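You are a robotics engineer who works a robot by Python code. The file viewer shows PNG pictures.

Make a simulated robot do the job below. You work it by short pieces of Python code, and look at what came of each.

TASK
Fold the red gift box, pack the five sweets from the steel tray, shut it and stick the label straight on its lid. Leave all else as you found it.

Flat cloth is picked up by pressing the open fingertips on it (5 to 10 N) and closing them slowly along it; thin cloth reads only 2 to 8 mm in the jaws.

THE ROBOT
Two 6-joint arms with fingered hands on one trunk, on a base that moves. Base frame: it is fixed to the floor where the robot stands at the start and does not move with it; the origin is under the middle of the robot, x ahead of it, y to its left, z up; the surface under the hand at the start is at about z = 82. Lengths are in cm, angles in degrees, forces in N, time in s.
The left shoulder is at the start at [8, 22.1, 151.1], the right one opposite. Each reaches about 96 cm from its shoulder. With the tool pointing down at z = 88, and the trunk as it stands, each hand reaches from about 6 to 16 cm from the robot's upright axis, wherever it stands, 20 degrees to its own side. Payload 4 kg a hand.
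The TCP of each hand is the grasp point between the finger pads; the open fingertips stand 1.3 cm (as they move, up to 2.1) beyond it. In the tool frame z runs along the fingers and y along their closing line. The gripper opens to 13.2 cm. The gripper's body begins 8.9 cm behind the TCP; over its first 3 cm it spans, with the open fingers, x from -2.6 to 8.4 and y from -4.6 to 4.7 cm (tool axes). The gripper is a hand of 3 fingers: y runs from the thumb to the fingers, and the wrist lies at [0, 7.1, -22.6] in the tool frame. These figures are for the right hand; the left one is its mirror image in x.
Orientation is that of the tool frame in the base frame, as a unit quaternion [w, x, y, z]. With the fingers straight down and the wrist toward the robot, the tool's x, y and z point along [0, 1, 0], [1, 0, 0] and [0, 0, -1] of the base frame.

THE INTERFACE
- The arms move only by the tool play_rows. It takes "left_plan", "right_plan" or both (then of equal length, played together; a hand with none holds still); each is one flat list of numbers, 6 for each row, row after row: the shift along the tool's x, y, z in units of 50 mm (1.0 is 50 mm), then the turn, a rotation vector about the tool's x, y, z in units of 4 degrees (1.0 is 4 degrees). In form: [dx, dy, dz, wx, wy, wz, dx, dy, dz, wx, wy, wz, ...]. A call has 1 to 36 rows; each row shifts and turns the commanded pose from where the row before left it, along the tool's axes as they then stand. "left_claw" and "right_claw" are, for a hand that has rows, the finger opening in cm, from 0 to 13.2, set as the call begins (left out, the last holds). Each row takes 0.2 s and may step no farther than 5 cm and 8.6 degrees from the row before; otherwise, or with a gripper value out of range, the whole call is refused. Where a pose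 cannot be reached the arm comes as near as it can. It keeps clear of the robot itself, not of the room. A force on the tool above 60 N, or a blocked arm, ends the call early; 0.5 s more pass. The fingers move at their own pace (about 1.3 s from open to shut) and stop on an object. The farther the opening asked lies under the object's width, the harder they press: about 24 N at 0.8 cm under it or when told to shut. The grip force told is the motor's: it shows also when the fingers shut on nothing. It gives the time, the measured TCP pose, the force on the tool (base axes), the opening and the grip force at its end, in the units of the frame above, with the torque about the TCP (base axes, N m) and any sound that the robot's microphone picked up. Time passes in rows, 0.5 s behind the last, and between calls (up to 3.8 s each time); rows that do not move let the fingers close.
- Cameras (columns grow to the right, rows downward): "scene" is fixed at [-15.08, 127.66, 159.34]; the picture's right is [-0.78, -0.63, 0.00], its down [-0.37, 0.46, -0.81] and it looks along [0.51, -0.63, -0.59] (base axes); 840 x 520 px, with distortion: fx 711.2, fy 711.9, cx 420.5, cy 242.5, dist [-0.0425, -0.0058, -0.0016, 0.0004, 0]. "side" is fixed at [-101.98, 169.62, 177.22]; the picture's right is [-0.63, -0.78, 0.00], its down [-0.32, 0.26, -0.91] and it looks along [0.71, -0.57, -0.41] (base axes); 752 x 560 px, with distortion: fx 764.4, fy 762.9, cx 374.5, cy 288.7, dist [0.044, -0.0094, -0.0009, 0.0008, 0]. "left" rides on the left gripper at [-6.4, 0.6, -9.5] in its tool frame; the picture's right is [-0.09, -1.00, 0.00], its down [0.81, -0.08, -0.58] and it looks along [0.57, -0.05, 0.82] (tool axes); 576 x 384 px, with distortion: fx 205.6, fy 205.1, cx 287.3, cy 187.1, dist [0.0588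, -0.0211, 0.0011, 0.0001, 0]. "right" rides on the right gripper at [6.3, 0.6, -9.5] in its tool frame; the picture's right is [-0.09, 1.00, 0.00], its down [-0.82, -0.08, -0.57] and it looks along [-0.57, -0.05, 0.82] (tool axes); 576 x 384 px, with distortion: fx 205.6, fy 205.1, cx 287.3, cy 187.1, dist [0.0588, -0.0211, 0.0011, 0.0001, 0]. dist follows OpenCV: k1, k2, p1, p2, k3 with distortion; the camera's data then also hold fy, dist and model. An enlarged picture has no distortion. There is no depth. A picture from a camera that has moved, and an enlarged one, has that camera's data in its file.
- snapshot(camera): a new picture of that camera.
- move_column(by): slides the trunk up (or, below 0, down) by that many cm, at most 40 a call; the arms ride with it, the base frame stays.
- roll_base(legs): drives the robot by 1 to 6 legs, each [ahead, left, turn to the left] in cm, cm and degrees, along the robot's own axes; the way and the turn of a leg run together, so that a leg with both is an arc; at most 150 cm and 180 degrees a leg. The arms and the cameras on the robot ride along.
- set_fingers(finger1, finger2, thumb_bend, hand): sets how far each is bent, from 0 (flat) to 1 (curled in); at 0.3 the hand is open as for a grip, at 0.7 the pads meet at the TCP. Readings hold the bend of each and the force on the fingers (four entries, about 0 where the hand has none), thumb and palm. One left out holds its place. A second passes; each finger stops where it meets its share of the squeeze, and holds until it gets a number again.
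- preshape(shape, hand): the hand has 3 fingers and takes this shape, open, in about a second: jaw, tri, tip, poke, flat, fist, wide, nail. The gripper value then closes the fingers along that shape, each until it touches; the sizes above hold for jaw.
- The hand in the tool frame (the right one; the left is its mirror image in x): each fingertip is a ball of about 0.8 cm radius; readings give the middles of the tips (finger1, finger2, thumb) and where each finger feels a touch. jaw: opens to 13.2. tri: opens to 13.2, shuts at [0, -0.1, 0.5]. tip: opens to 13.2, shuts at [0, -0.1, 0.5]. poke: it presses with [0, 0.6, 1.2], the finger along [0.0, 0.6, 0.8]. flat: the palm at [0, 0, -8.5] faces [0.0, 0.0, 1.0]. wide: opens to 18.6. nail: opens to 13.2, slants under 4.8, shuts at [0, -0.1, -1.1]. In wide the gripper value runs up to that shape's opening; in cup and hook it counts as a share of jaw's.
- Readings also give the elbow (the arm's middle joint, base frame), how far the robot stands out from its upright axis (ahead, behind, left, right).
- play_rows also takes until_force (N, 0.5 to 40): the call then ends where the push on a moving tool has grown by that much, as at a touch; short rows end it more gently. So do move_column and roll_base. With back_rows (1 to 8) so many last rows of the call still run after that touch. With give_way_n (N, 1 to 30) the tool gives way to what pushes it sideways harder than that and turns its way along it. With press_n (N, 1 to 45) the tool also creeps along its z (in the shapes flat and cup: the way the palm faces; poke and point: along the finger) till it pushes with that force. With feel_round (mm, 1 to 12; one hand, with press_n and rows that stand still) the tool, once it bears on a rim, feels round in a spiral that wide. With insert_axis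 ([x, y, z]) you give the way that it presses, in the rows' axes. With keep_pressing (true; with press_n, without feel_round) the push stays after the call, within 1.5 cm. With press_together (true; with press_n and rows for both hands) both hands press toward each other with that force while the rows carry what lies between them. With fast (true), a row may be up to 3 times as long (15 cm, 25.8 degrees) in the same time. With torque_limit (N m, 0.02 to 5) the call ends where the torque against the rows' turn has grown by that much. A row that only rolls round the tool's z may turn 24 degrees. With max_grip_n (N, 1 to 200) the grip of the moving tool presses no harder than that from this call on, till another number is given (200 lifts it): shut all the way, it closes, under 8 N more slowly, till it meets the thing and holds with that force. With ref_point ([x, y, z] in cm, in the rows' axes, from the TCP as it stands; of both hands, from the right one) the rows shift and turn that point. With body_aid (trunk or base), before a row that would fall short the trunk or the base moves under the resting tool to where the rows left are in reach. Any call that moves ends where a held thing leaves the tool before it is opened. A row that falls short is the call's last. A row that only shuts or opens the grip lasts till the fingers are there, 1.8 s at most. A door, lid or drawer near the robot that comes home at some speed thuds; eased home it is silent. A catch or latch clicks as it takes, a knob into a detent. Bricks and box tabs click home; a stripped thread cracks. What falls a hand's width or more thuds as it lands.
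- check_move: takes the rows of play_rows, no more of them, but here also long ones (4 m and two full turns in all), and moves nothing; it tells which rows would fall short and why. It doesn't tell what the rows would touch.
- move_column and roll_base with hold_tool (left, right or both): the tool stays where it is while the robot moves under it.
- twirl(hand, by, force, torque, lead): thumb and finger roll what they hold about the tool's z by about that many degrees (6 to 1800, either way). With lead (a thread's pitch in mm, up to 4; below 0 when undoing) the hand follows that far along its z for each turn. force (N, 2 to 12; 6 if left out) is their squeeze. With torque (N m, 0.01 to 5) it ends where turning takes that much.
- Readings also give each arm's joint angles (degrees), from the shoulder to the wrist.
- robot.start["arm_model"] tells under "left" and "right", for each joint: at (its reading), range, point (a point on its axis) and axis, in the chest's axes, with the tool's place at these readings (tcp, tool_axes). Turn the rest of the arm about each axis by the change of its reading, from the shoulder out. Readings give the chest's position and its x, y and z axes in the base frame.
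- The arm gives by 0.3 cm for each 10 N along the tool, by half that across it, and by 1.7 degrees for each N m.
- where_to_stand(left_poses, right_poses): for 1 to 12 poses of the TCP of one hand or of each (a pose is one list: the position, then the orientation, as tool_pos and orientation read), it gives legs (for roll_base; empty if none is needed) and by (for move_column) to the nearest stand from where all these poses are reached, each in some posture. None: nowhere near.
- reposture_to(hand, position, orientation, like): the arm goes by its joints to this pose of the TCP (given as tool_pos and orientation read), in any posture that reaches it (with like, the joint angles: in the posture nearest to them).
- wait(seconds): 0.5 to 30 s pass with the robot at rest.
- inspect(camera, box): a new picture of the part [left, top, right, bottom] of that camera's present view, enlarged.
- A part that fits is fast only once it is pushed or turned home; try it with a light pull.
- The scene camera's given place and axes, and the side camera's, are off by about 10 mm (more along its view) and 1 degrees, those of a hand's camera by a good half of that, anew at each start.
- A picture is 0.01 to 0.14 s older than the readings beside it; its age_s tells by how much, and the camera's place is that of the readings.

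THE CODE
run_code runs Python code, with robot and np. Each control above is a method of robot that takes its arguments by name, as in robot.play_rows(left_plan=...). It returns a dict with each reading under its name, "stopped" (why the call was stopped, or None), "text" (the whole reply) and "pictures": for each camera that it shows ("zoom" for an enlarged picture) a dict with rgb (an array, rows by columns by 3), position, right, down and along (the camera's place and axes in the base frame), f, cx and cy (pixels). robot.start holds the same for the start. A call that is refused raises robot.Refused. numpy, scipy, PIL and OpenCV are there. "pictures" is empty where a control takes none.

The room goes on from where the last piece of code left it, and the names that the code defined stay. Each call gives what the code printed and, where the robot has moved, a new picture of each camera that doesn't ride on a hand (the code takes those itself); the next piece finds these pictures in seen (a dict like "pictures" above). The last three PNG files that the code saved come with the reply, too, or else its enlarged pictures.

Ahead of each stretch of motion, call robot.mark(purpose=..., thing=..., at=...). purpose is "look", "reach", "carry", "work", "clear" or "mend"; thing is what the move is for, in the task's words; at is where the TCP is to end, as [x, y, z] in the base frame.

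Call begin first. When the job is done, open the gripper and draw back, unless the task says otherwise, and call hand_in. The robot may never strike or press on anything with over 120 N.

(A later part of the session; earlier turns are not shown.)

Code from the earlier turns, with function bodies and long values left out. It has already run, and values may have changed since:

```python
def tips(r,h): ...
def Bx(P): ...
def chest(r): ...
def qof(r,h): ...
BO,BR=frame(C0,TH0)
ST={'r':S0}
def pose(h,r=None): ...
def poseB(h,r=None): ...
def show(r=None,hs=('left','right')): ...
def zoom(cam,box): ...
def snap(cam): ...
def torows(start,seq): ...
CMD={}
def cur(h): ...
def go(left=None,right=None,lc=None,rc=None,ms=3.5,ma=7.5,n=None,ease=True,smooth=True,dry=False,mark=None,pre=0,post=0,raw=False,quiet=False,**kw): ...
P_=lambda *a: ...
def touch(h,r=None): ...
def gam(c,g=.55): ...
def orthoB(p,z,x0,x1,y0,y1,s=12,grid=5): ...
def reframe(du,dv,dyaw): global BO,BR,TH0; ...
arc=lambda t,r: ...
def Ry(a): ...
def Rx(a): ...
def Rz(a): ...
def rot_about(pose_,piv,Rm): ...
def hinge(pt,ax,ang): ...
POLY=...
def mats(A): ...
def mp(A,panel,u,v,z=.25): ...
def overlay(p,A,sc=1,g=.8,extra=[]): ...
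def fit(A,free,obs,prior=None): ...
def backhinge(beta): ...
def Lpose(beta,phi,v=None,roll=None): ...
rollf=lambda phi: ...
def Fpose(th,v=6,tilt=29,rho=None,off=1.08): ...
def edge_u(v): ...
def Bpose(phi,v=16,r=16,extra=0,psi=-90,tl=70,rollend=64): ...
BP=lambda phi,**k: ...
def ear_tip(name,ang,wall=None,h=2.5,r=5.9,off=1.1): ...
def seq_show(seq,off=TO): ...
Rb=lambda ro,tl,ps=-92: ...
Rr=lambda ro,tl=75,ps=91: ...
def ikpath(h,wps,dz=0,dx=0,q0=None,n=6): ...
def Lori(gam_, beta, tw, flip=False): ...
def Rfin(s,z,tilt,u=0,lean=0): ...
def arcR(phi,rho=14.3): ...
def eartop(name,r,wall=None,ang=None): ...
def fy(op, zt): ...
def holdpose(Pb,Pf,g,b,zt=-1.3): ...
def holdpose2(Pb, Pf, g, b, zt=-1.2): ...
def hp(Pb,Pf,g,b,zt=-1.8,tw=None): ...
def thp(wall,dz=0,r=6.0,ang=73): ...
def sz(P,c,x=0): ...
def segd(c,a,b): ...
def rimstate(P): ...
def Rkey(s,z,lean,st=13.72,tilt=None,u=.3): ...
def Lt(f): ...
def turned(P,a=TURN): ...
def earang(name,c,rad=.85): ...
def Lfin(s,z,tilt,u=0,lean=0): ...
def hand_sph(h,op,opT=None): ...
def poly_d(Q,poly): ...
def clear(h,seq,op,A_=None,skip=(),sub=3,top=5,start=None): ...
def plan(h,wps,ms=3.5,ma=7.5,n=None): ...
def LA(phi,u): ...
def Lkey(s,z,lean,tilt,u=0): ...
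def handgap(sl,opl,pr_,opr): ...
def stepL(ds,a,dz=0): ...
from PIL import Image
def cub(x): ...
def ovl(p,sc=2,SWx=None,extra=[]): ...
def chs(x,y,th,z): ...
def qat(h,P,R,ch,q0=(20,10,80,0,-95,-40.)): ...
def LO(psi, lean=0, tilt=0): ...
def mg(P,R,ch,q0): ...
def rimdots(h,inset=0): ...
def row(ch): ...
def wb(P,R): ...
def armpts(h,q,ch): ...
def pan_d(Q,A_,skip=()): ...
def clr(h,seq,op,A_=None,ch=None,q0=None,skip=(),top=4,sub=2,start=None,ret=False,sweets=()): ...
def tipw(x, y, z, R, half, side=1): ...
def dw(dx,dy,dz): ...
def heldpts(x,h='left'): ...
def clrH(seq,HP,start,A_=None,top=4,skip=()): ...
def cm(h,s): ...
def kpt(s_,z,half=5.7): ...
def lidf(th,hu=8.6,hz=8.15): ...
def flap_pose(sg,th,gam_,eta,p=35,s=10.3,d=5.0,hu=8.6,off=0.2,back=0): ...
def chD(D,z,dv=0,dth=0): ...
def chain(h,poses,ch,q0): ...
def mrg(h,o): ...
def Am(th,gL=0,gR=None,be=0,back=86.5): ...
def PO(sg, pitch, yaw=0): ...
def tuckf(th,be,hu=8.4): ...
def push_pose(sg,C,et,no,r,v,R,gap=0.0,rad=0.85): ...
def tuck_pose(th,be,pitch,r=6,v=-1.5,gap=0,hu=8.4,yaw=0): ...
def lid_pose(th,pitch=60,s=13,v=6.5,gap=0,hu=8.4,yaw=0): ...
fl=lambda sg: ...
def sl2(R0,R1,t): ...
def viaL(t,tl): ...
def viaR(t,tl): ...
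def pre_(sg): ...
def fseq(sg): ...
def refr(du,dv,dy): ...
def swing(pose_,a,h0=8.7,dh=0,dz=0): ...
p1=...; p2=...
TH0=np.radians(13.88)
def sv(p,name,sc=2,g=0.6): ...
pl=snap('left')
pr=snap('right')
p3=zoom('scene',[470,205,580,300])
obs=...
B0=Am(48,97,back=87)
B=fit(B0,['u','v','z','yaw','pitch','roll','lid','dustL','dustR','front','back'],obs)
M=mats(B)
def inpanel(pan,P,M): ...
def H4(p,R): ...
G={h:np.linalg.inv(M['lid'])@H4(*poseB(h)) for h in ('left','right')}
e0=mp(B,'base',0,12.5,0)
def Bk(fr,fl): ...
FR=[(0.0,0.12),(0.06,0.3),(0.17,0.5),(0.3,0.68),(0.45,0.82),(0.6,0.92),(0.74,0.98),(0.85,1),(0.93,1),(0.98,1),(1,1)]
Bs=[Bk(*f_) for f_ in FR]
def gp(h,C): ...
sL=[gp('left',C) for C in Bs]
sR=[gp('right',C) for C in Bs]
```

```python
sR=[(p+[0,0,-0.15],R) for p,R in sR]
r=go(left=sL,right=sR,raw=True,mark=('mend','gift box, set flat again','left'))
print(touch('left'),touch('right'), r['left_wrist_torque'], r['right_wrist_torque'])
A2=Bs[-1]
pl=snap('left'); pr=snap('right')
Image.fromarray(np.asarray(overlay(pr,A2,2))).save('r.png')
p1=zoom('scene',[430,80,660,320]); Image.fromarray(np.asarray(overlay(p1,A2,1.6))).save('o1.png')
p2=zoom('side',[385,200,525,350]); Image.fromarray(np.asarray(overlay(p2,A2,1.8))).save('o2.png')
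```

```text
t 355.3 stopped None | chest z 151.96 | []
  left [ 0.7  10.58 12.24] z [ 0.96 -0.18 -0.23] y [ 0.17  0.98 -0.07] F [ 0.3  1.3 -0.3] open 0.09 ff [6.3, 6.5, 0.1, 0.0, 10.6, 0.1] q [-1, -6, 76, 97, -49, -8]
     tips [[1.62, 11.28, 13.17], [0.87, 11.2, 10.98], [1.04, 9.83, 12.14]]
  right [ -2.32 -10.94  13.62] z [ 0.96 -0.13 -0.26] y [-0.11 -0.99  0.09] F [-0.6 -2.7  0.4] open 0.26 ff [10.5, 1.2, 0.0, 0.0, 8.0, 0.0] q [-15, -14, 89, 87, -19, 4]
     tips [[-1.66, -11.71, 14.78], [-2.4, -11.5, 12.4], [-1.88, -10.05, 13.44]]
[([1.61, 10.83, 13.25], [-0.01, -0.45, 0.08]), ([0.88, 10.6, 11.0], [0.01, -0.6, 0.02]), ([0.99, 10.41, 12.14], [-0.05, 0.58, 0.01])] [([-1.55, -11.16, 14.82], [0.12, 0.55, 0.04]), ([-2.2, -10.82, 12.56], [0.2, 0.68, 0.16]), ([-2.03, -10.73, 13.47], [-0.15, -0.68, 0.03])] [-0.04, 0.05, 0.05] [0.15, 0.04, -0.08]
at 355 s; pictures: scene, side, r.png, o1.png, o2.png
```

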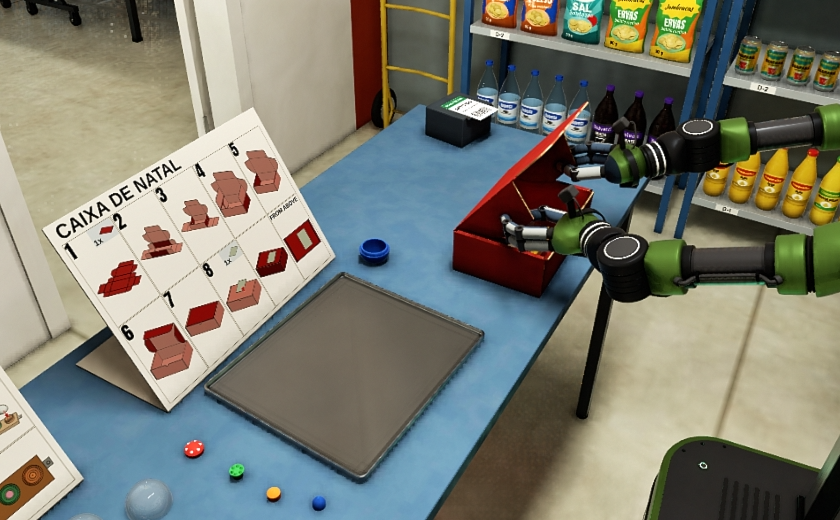

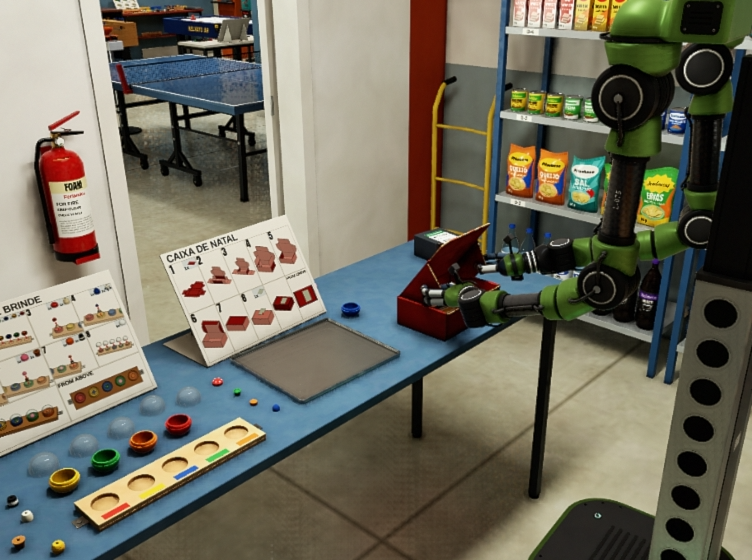

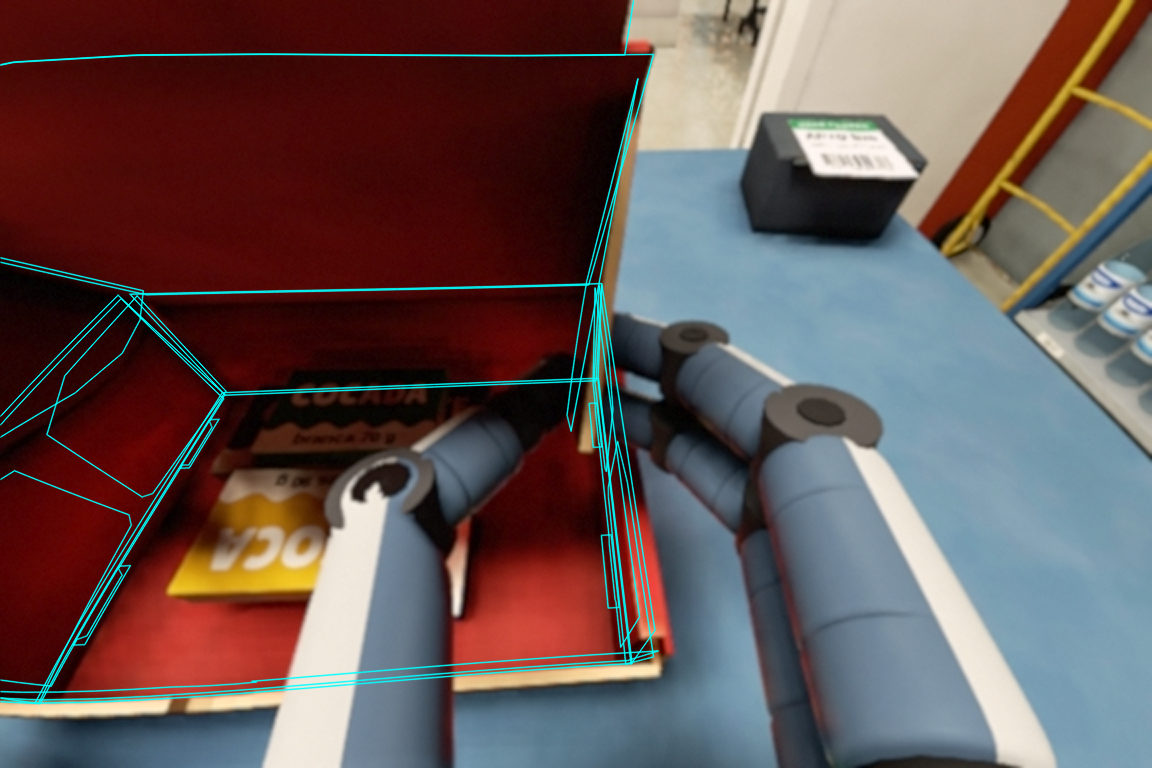

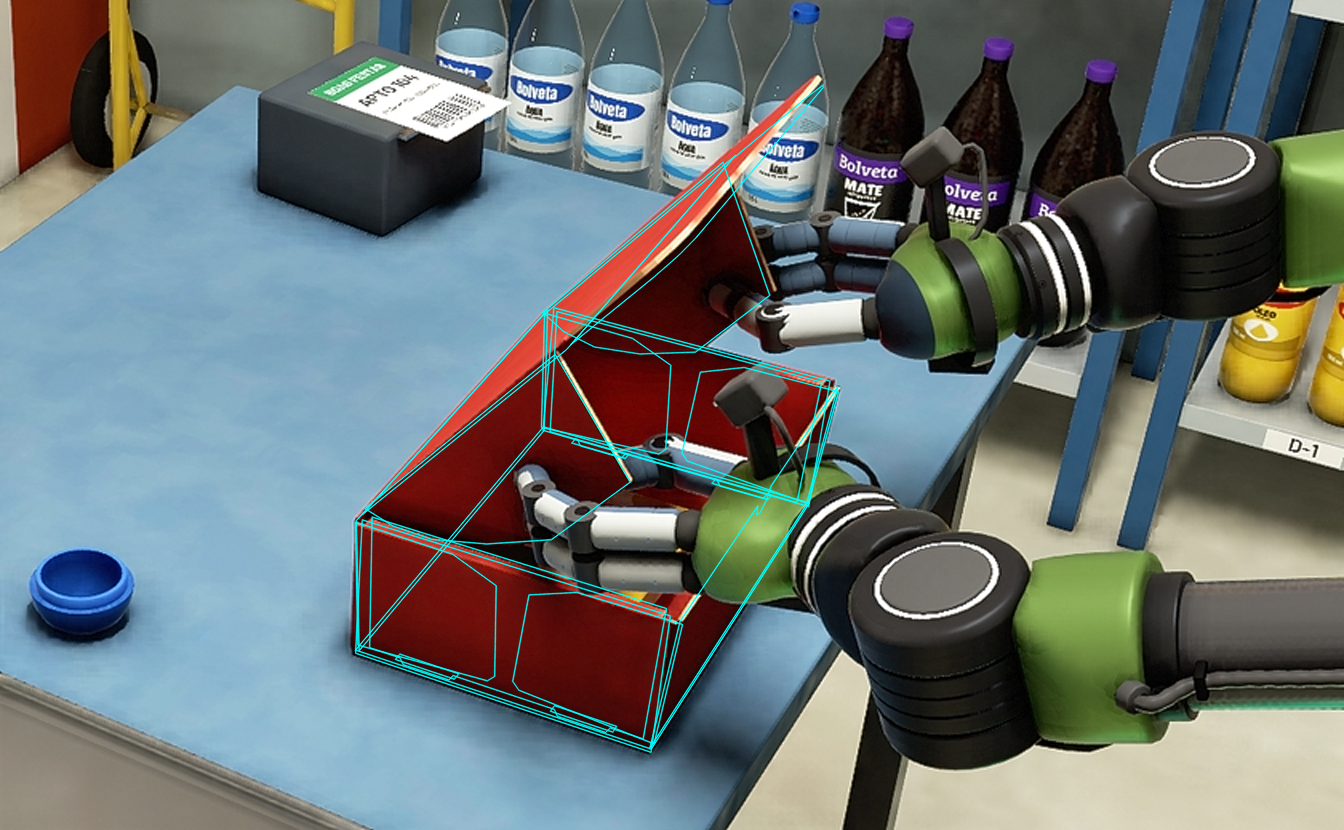

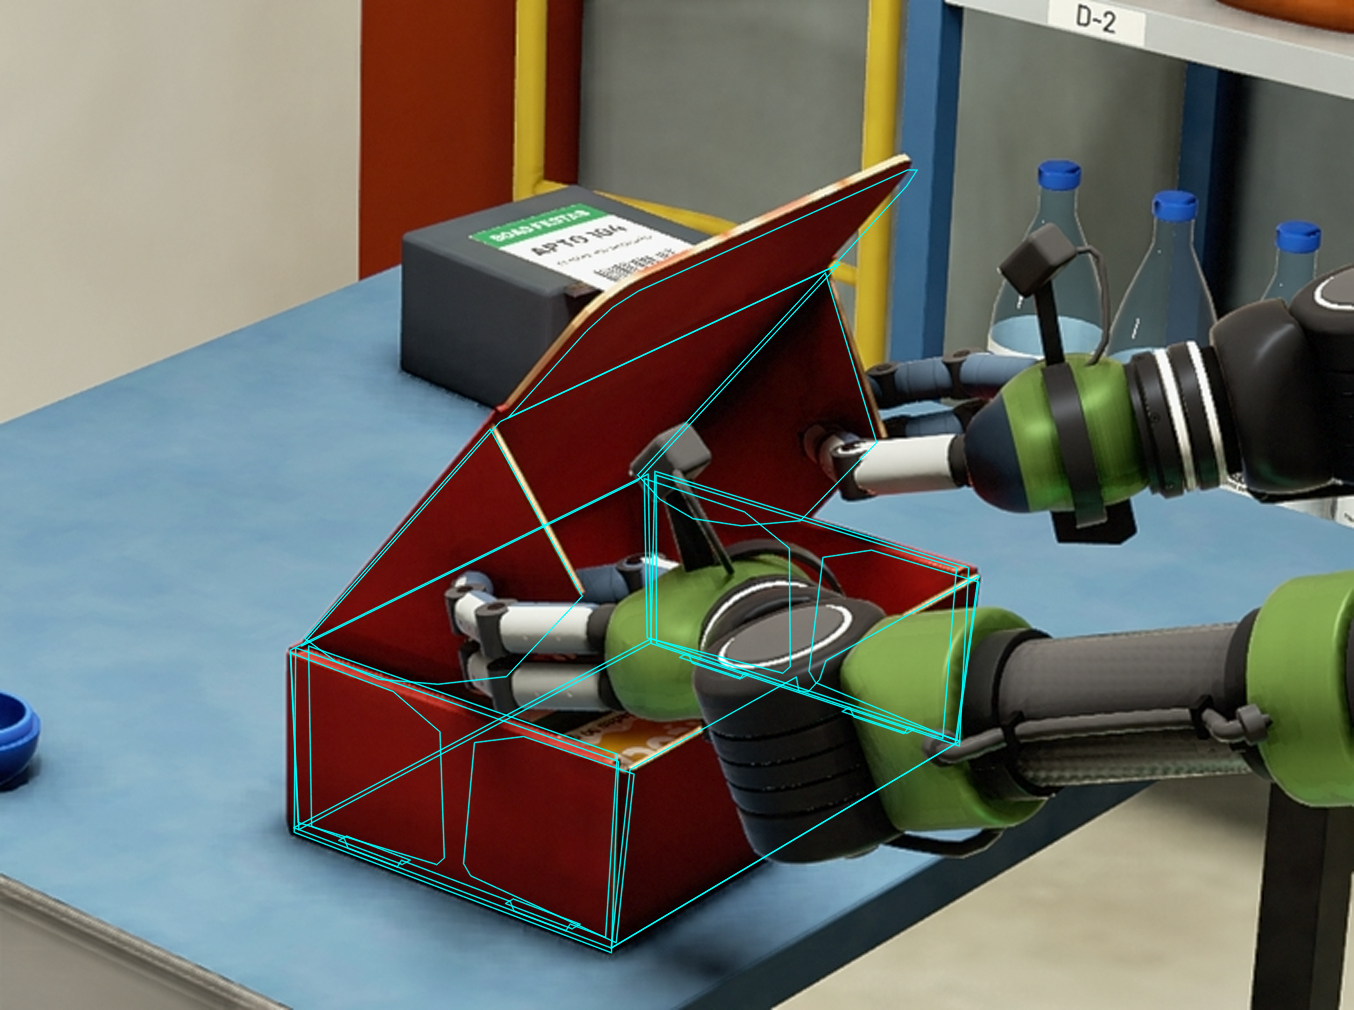

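```python
obs=[(p2,1.8,293,832,'base',8.15,12.5),(p2,1.8,612,952,'base',-8.15,12.5),(p2,1.8,500,413,'lid',32.15,11.6),(p2,1.8,584,597,'dustL',29,18.7),(p2,1.8,880,437,'dustR',29,-18.7),(p2,1.8,978,578,'front',-16.2,-12.33),
(p1,1.6,355,653,'base',8.15,12.5),(p1,1.6,652,751,'base',-8.15,12.5),(p1,1.6,631,482,'dustL',29,18.7),(p1,1.6,772,291,'dustR',29,-18.7),(p1,1.6,838,390,'front',-16.2,-12.33),
(pr,2,652,52,'lid',32.15,-11.6),(pr,2,581,451,'dustR',29,-18.7),(pr,2,660,668,'front',-16.2,-12.33)]
C0=dict(A2); C0.update(z=0,roll=0,pitch=0)
C1=fit(C0,['u','v','yaw','lid','dustL','dustR','front'],obs)
w0={h:pose(h)[0] for h in ('left','right')}
reframe(C1['u'],C1['v'],C1['yaw']); HB=np.degrees(TH0); print(BO,HB)
A=dict(C1); A.update(u=0,v=0,yaw=0)
print({h:(np.round(CMD[h][0],2),np.round(poseB(h)[0],2)) for h in CMD})
THL=180-A['back']-A['lid']; HU=float(mp(A,'lid',16.2,0,0.125)[0]); print('theta',THL,'hinge',np.round(mp(A,'lid',16.2,0,0.125),2),'crease',np.round(mp(A,'lid',32.15,0,0.125),2),np.round(tuckf(THL,0,HU)[0],2))
Image.fromarray(np.asarray(overlay(pl,A,2))).save('l.png'); Image.fromarray(np.asarray(overlay(pr,A,2))).save('r.png')
p3=zoom('side',[425,215,500,285]); Image.fromarray(np.asarray(overlay(p3,A,1.8))).save('o2.png')
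```

```text
{'u': 1.11, 'v': -0.6, 'yaw': -4.39, 'lid': 41.64, 'dustL': 97.56, 'dustR': 99.62, 'front': 85.18} res mm [0.9 0.6 2.7 1.  1.7 1.5 0.8 0.3 0.1 1.2 1.9 1.1 4.2 2.3]
[36.25202935 30.00938325 81.94      ] 9.491006357276758
{'left': (array([-1.05, 11.14, 12.16]), array([-1.27, 11.11, 12.24])), 'right': (array([ -2.46, -10.37,  13.42]), array([ -2.63, -10.57,  13.62]))}
theta 52.01930356020911 hinge [8.66 0.   8.16] crease [-1.15  0.   20.73] [-1.18  0.   20.76]
at 355 s; pictures: l.png, r.png, o2.png
```

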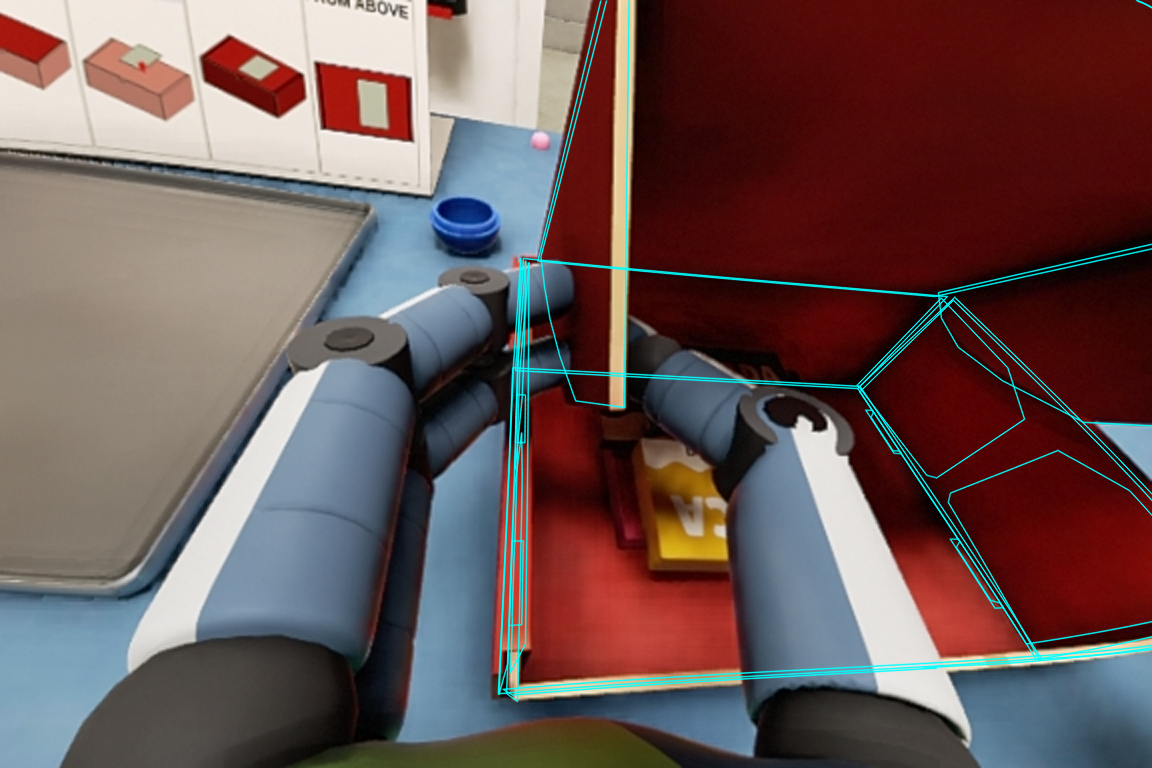

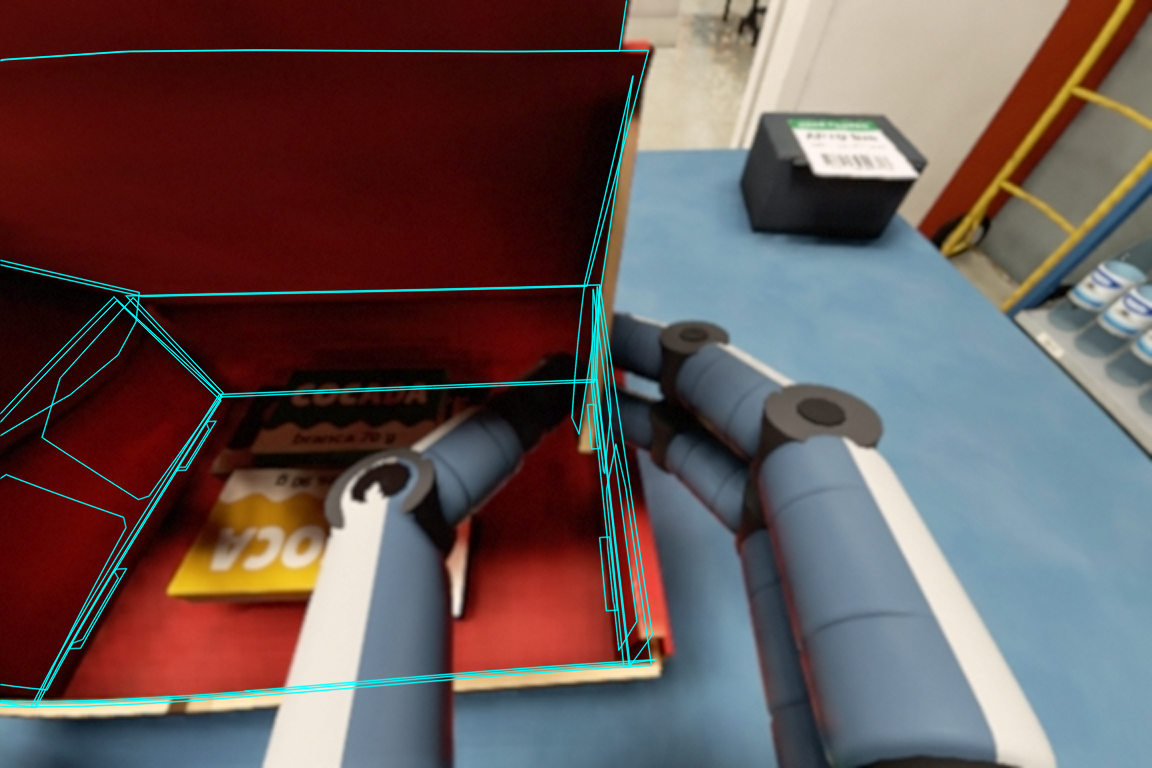

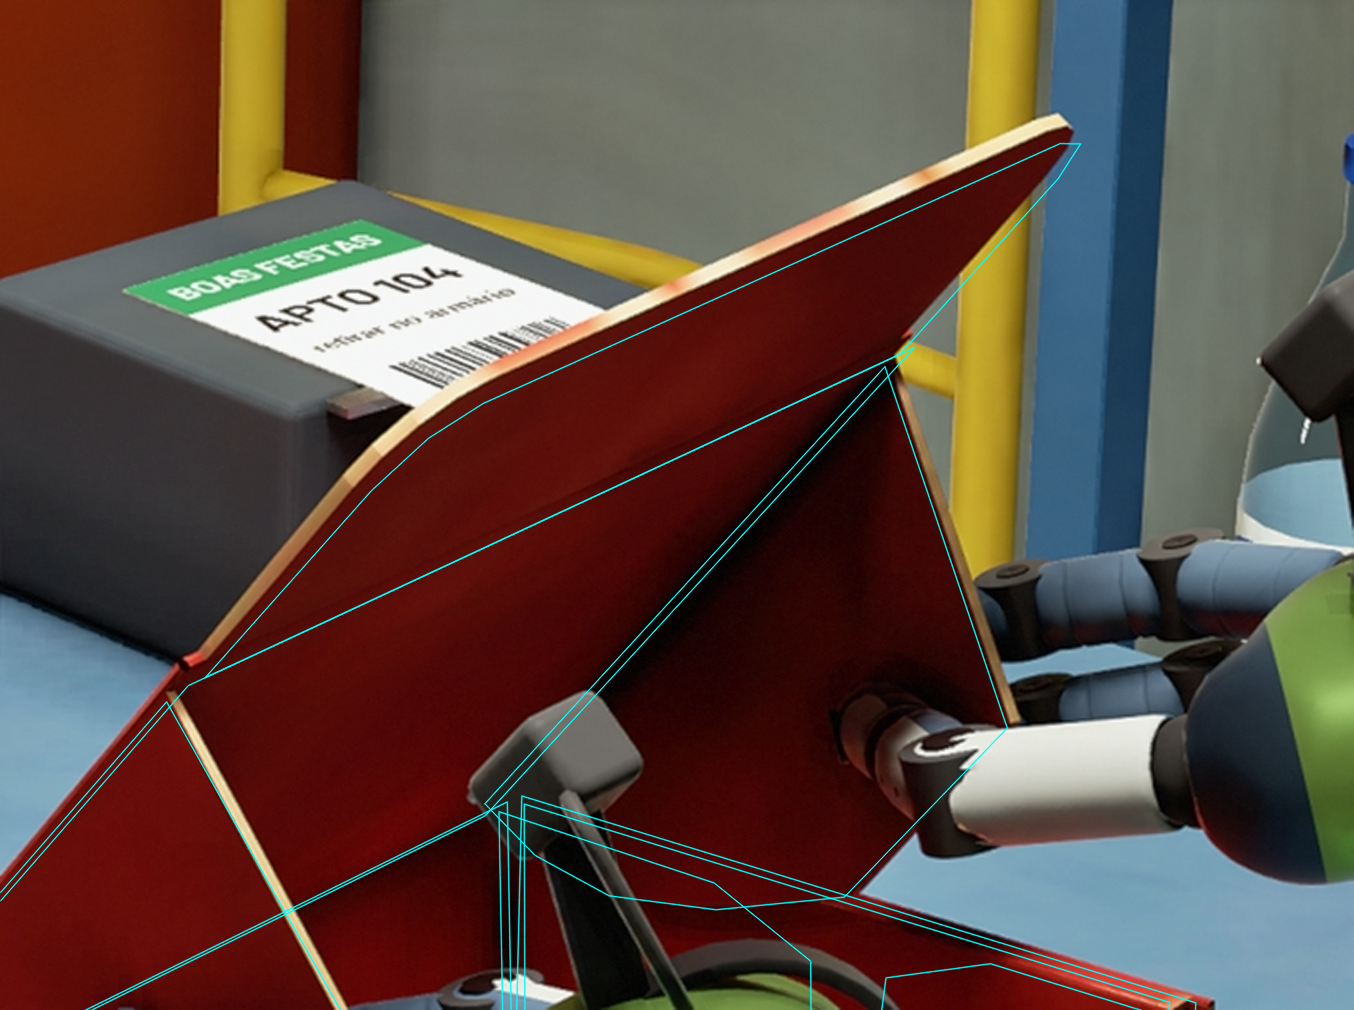

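```python
THL=52.7; HU=8.65
def Ac(th=None,be=0,gL=97,gR=89,back=86.3):
    B_=Am(THL if th is None else th,gL,gR,be,back); return B_
Lh=poseB('left')
for be in (20,40,60,80,90,100,105):
    print(be,clr('left',[Lh],0.3,Ac(be=be),ret=True,top=1,skip=[k for k in POLY if k!='tuck'])[2], end=' ')
print()
cR,RR=cur('right'); z_=RR[:,2]
YW=15
t0=tuck_pose(THL,0,62,r=6.0,v=-1.0,gap=1.0,hu=HU,yaw=YW)
wl=[(cR-z_*3.0+[0,-0.2,0],RR),(cR-z_*7+[0,-0.2,1.0],PO(-1,22,4)),(P_(-11.5,-8,21),PO(-1,36,10)),(P_(-9.5,-4,28),PO(-1,50,14)),(t0[0]+[-2.0,-0.5,2.2],PO(-1,59,YW)),t0]
s=plan('right',wl,ms=3.2)
print([np.round(p,1).tolist() for p,_ in s])
for op in (4.0,0.0):
    m,e,b,qs=clr('right',s,op,Ac(gR=95),start=(cR,RR),ret=True,top=5); print(op,round(m),e,b)
print(qs[1::2].round().astype(int).tolist())
print(min(min(a[0] for a in handgap([Lh],0.3,ps_,4.0)) for ps_ in s))
tk=[(THL,0,62),(THL,30,57),(THL,60,50),(THL,100,42),(38,106,40),(24,106,38)]
o=chain('right',[tuck_pose(*a_,v=-1.0,hu=HU,yaw=YW) for a_ in tk],chest(ST['r']),qs[-1]); print('tuck',mrg('right',o),[q.round().astype(int).tolist() for q,e in o])
print([handgap([Lh],0.3,tuck_pose(*a_,v=-1.0,hu=HU,yaw=YW),0) for a_ in tk[:4]])
```

```text
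20 [('tuck', (3.4, 'cam', 0.0))] 40 [('tuck', (1.9, 'cam', 0.0))] 60 [('tuck', (2.0, 'cam', 0.0))] 80 [('tuck', (2.1, 'tprox', 0.0))] 90 [('tuck', (1.2, 'tprox', 0.0))] 100 [('tuck', (0.5, 'tprox', 0.0))] 105 [('tuck', (0.1, 'tprox', 0.0))] 
[[-3.9, -10.4, 13.8], [-6.8, -10.4, 14.8], [-9.2, -10.2, 16.3], [-10.7, -9.4, 18.3], [-11.5, -8.1, 20.7], [-11.2, -6.8, 23.4], [-10.5, -5.4, 26.0], [-9.3, -3.8, 28.2], [-6.9, -2.5, 29.5], [-4.1, -1.4, 30.0], [-2.8, -1.1, 28.6], [-2.3, -1.0, 27.8]]
4.0 -2 0.007575627931694811 [('dustR', (0.9, 'ftip', 0.0)), ('tuck', (1.0, 'ftip', 9.0)), ('outR', (3.4, 'ftip', 0.0)), ('inR', (3.5, 'ftip', 0.0)), ('feR', (3.9, 'ftip', 0.0))]
0.0 -2 0.007575627931694811 [('dustR', (-0.9, 'ftip', 0.0)), ('tuck', (1.1, 'ftip', 9.0)), ('inR', (3.1, 'ftip', 0.0)), ('outR', (3.2, 'ftip', 0.0)), ('feR', (3.7, 'ftip', 0.0))]
[[-16, -15, 90, 86, -17, 5], [-16, -19, 96, 79, -20, 14], [-13, -23, 104, 72, -29, 26], [-13, -25, 112, 56, -38, 46], [-14, -23, 119, 47, -48, 60], [-15, -20, 124, 41, -58, 72], [-16, -14, 126, 37, -68, 81], [-17, -7, 126, 36, -78, 88], [-17, 1, 122, 36, -85, 93], [-17, 8, 116, 37, -89, 96], [-16, 10, 111, 37, -89, 95], [-16, 11, 109, 37, -89, 95]]
10.0
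tuck 11.160267705557212 [[-17, 9, 110, 37, -88, 95], [-18, 2, 113, 36, -80, 91], [-19, -5, 113, 37, -68, 82], [-19, -7, 106, 43, -55, 69], [-21, -11, 101, 47, -47, 61], [-22, -12, 94, 54, -39, 51]]
[[(11.9, 'cam', 'tprox')], [(10.2, 'cam', 'tprox')], [(8.7, 'cam', 'tprox')], [(6.0, 'tprox', 'tmid')]]
at 355 s; pictures: none, as the robot has not moved
```

```python
wl=[(cR-z_*3.0+[0,-0.2,0],RR),(cR-z_*7+[0,-0.2,1.0],PO(-1,22,4)),(P_(-11.3,-8,21.5),PO(-1,38,10)),(P_(-10,-4,28.8),PO(-1,52,14)),(t0[0]+[-2.2,-0.5,2.9],PO(-1,60,YW)),t0]
s=plan('right',wl,ms=3.2); k=3
sa=[(cR,RR)]*2+s[:k]; sb=s[k:]
m,e,b,qs=clr('right',sa,4.0,Ac(gR=95),start=(cR,RR),ret=True,top=2); print(round(m),b)
m2,e2,b2,qs=clr('right',sb[:-1],0,Ac(),start=sa[-1],q0=qs[-1],ret=True,top=2); print(round(m2),b2)
t=robot.check_move(right_plan=torows(cur('right'),sa+sb))['text']; print(t[:200])
if t.startswith('every') and b[0][1][0]>0.7 and b2[0][1][0]>1.1:
    r=go(right=sa,rc=4.0,raw=True,mark=('reach','tuck flap of the gift box','right'))
    if not r['stopped']:
        r=go(right=sb,rc=0,raw=True,max_grip_n=200)
    show(r,('left',))
    p2=zoom('side',[385,200,525,350]); Image.fromarray(np.asarray(overlay(p2,Ac(),1.8))).save('o2.png')
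    p1=zoom('scene',[430,60,660,320]); Image.fromarray(np.asarray(overlay(p1,Ac(),1.6))).save('o1.png')
    pr=snap('right'); Image.fromarray(np.asarray(overlay(pr,Ac(),2))).save('r.png')
```

```text
0 [('dustR', (0.9, 'ftip', 1.5)), ('outR', (3.2, 'ftip', 0.0))]
-1 [('tuck', (1.3, 'ftip', 8.5)), ('dustR', (4.5, 'ftip', 0.0))]
every row is in reach
right fingertips at the last pose, as now bent (base frame): [[35.6, 28.5, 110.0], [33.4, 27.9, 109.0], [33.8, 29.7, 109.6]]
t 358.2 stopped None | chest z 151.93 | []
  right [ -9.24 -10.08  16.44] z [ 0.93  0.06 -0.37] y [ 0.07 -1.    0.01] F [0.6 0.2 0.7] open 4.04 ff [0.0, 0.0, 0.0, 0.0, 0.0, 0.0] q [-14, -24, 105, 72, -28, 26]
     tips [[-8.2, -12.85, 17.34], [-8.99, -12.87, 15.17], [-9.07, -7.14, 16.22]]
t 361.9 stopped None | chest z 151.99 | []
  right [-2.49 -0.92 28.01] z [ 0.46  0.12 -0.88] y [ 0.25 -0.97  0.  ] F [-0.9 -0.1 -1. ] open 0.0 ff [0.0, 0.0, 0.0, 0.0, 0.1, 0.0] q [-16, 10, 111, 37, -89, 95]
     tips [[-1.28, -0.89, 28.36], [-3.28, -1.21, 27.06], [-2.39, -1.0, 27.93]]
t 361.9 stopped None | chest z 151.99 | []
  left [-1.27 11.13 12.2 ] z [ 0.97 -0.11 -0.23] y [ 0.09  0.99 -0.07] F [-0.3  1.8 -0.2] open 0.13 ff [5.7, 6.6, 0.0, 0.1, 10.3, 0.0] q [-1, -6, 76, 98, -49, -8]
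     tips [[-0.41, 11.9, 13.13], [-1.15, 11.76, 10.94], [-0.97, 10.31, 12.12]]
at 362 s; pictures: scene, side, o2.png, o1.png, r.png
```

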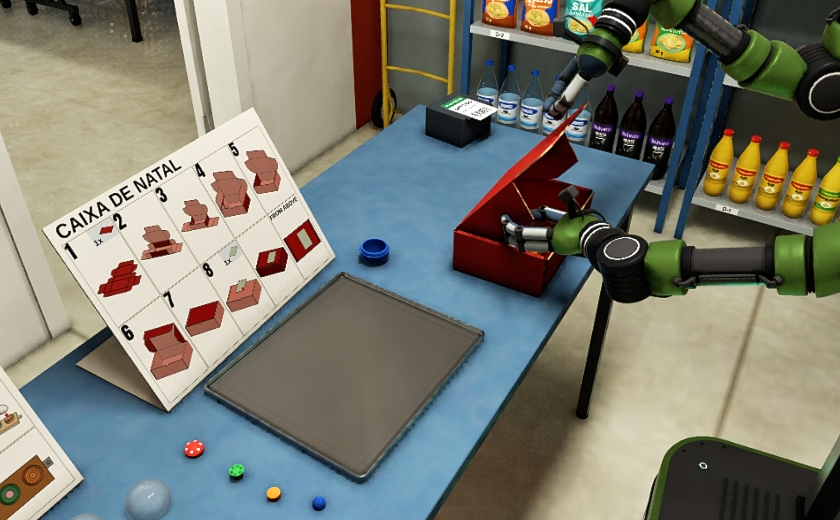

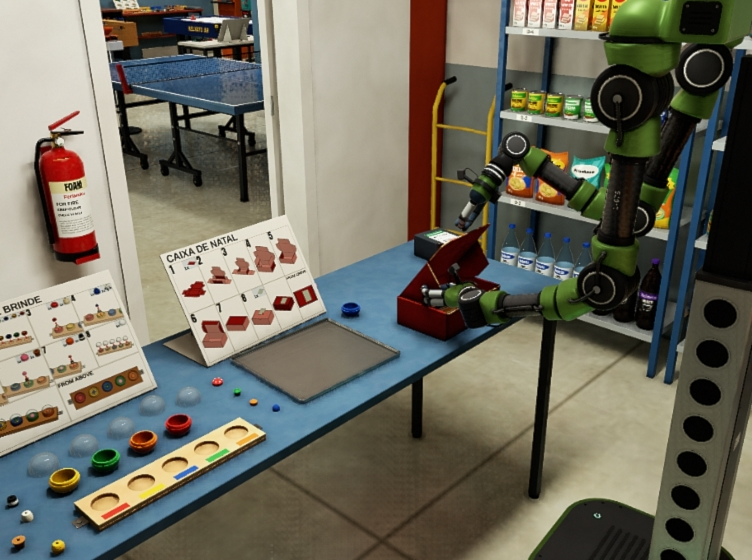

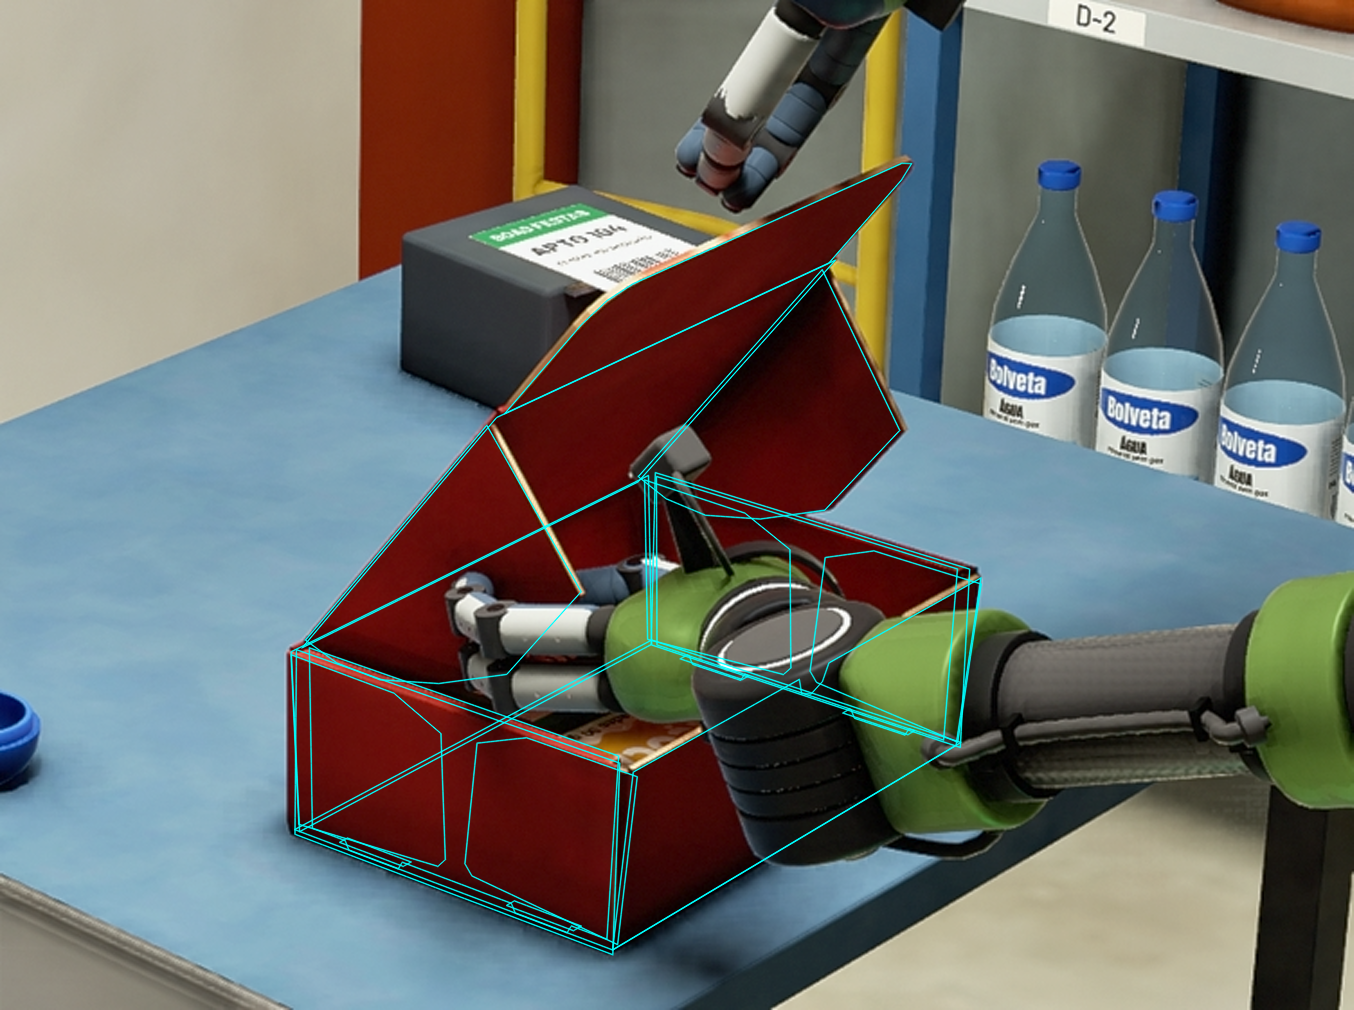

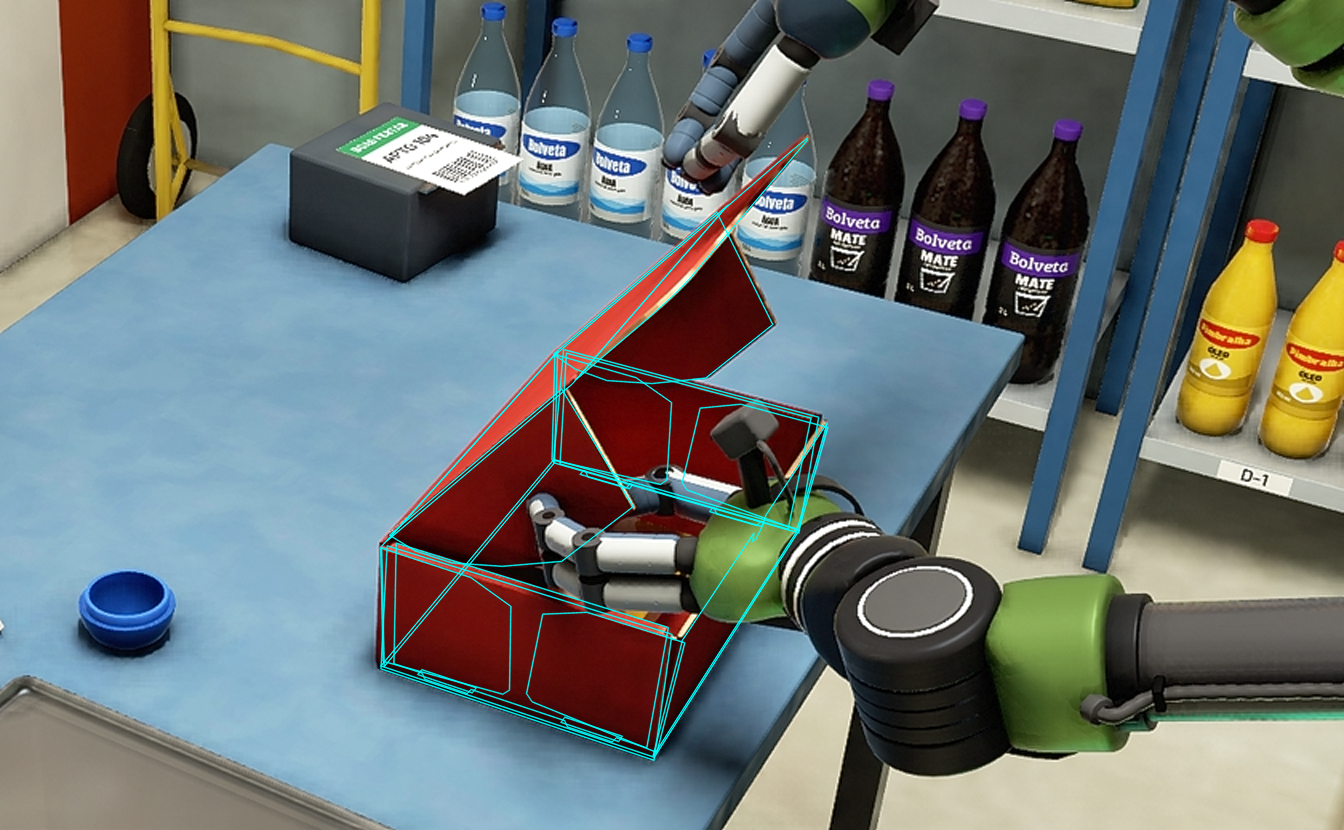

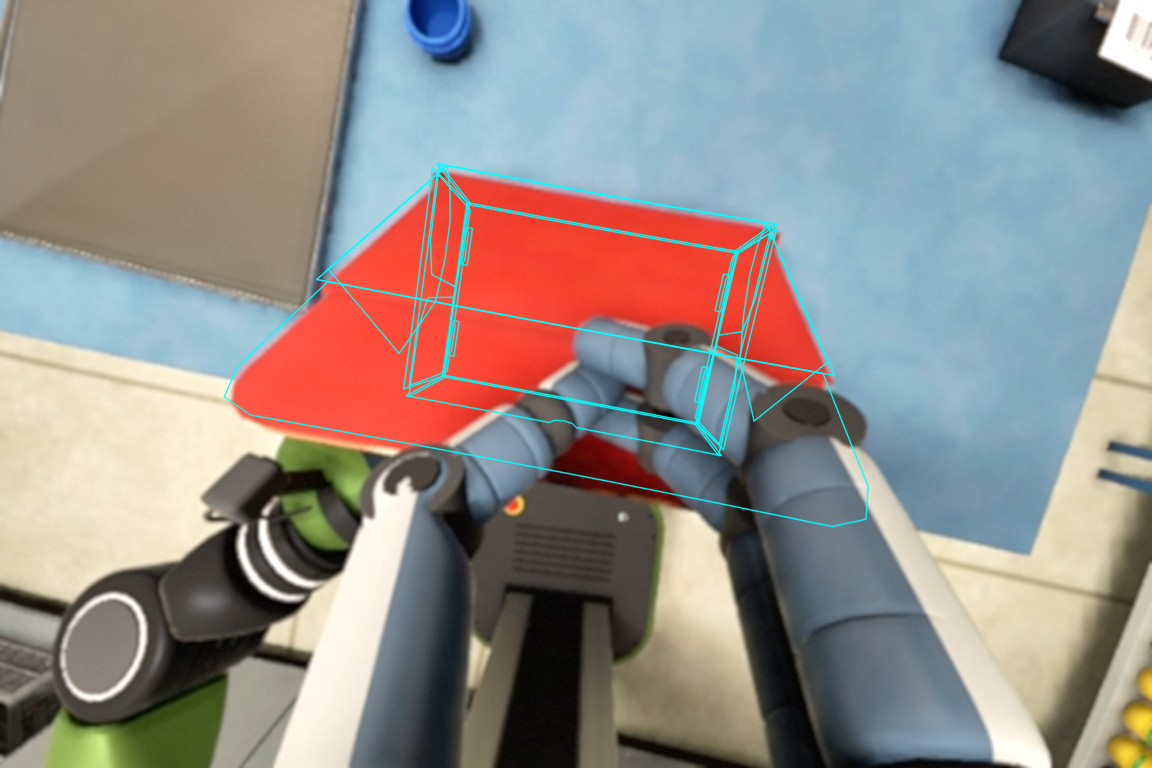

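```python
BE=[0,6,14,23,32,41,50,59,68,77,85,91,95,97]
pit=lambda be: 62-20*be/100
s=[tuck_pose(THL,be,pit(be),r=5.7,v=-1.0,hu=HU-0.1,yaw=YW) for be in BE]
print([np.round(p,1).tolist() for p,_ in s])
q=qof(ST['r'],'right'); worst=[]
for be,ps_ in zip(BE,s):
    m,e,b,qs=clr('right',[ps_],0,Ac(be=be),q0=q,ret=True,top=2); q=qs[-1]; worst.append((round(m),b[0][0],b[0][1][:2],b[1][1][0]))
print(worst)
t=robot.check_move(right_plan=torows(cur('right'),s))['text']; print(t[:100])
if t.startswith('every') and min(w[2][0] for w in worst)>-0.5 and np.linalg.norm(s[0][0]-cur('right')[0])<1.6:
    r=go(right=s,raw=True,mark=('work','tuck flap of the gift box','right'))
    show(r,('left',)); print(touch('right'))
    A2=Ac(be=97)
    p2=zoom('side',[385,200,525,350]); Image.fromarray(np.asarray(overlay(p2,A2,1.8))).save('o2.png')
    p1=zoom('scene',[430,100,630,310]); Image.fromarray(np.asarray(overlay(p1,A2,1.8))).save('o1.png')
    pl=snap('left'); Image.fromarray(np.asarray(overlay(pl,A2,2))).save('l.png')
```

```text
[[-3.0, -1.0, 27.0], [-3.6, -1.0, 26.7], [-4.2, -1.0, 26.2], [-4.9, -1.0, 25.6], [-5.5, -1.0, 24.9], [-5.9, -1.0, 24.1], [-6.2, -1.0, 23.3], [-6.4, -1.0, 22.4], [-6.4, -1.0, 21.5], [-6.3, -1.0, 20.6], [-6.0, -1.0, 19.9], [-5.8, -1.0, 19.3], [-5.6, -1.0, 19.0], [-5.5, -1.0, 18.8]]
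[(27, 'tuck', (0.1, 'ftip'), 5.0), (29, 'tuck', (0.1, 'ftip'), 5.0), (29, 'tuck', (0.1, 'ftip'), 5.0), (26, 'tuck', (0.1, 'ftip'), 4.7), (24, 'tuck', (0.1, 'ftip'), 4.5), (22, 'tuck', (0.1, 'ftip'), 4.2), (20, 'tuck', (0.1, 'ftip'), 3.8), (19, 'tuck', (0.1, 'ftip'), 3.5), (18, 'tuck', (0.1, 'ftip'), 3.2), (17, 'tuck', (0.1, 'ftip'), 3.0), (16, 'tuck', (0.1, 'ftip'), 2.8), (16, 'tuck', (0.0, 'ftip'), 2.6), (16, 'tuck', (0.0, 'ftip'), 2.6), (16, 'tuck', (0.0, 'ftip'), 2.5)]
every row is in reach
right fingertips at the last pose, as now bent (base frame): [[32.0, 28.3, 101
t 365.3 stopped None | chest z 151.99 | []
  right [-5.46 -1.01 19.32] z [ 0.71  0.19 -0.67] y [ 0.26 -0.97 -0.  ] F [ 1.7 -0.2 10.9] open 0.0 ff [0.0, 0.1, 0.1, 0.1, 0.0, 0.1] q [-19, -8, 108, 42, -56, 70]
     tips [[-4.43, -1.03, 20.04], [-5.99, -1.15, 18.26], [-5.34, -1.08, 19.27]]
t 365.3 stopped None | chest z 151.99 | []
  left [-1.43 11.07 12.04] z [ 0.97 -0.11 -0.23] y [ 0.09  0.99 -0.07] F [ -0.6  -0.3 -10.8] open 0.17 ff [2.5, 11.0, 0.2, 0.0, 12.1, 0.0] q [-1, -6, 75, 98, -49, -9]
     tips [[-0.67, 11.68, 13.15], [-1.26, 11.8, 10.73], [-1.12, 10.25, 11.96]]
None
at 365 s; pictures: scene, side, o2.png, o1.png, l.png
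```

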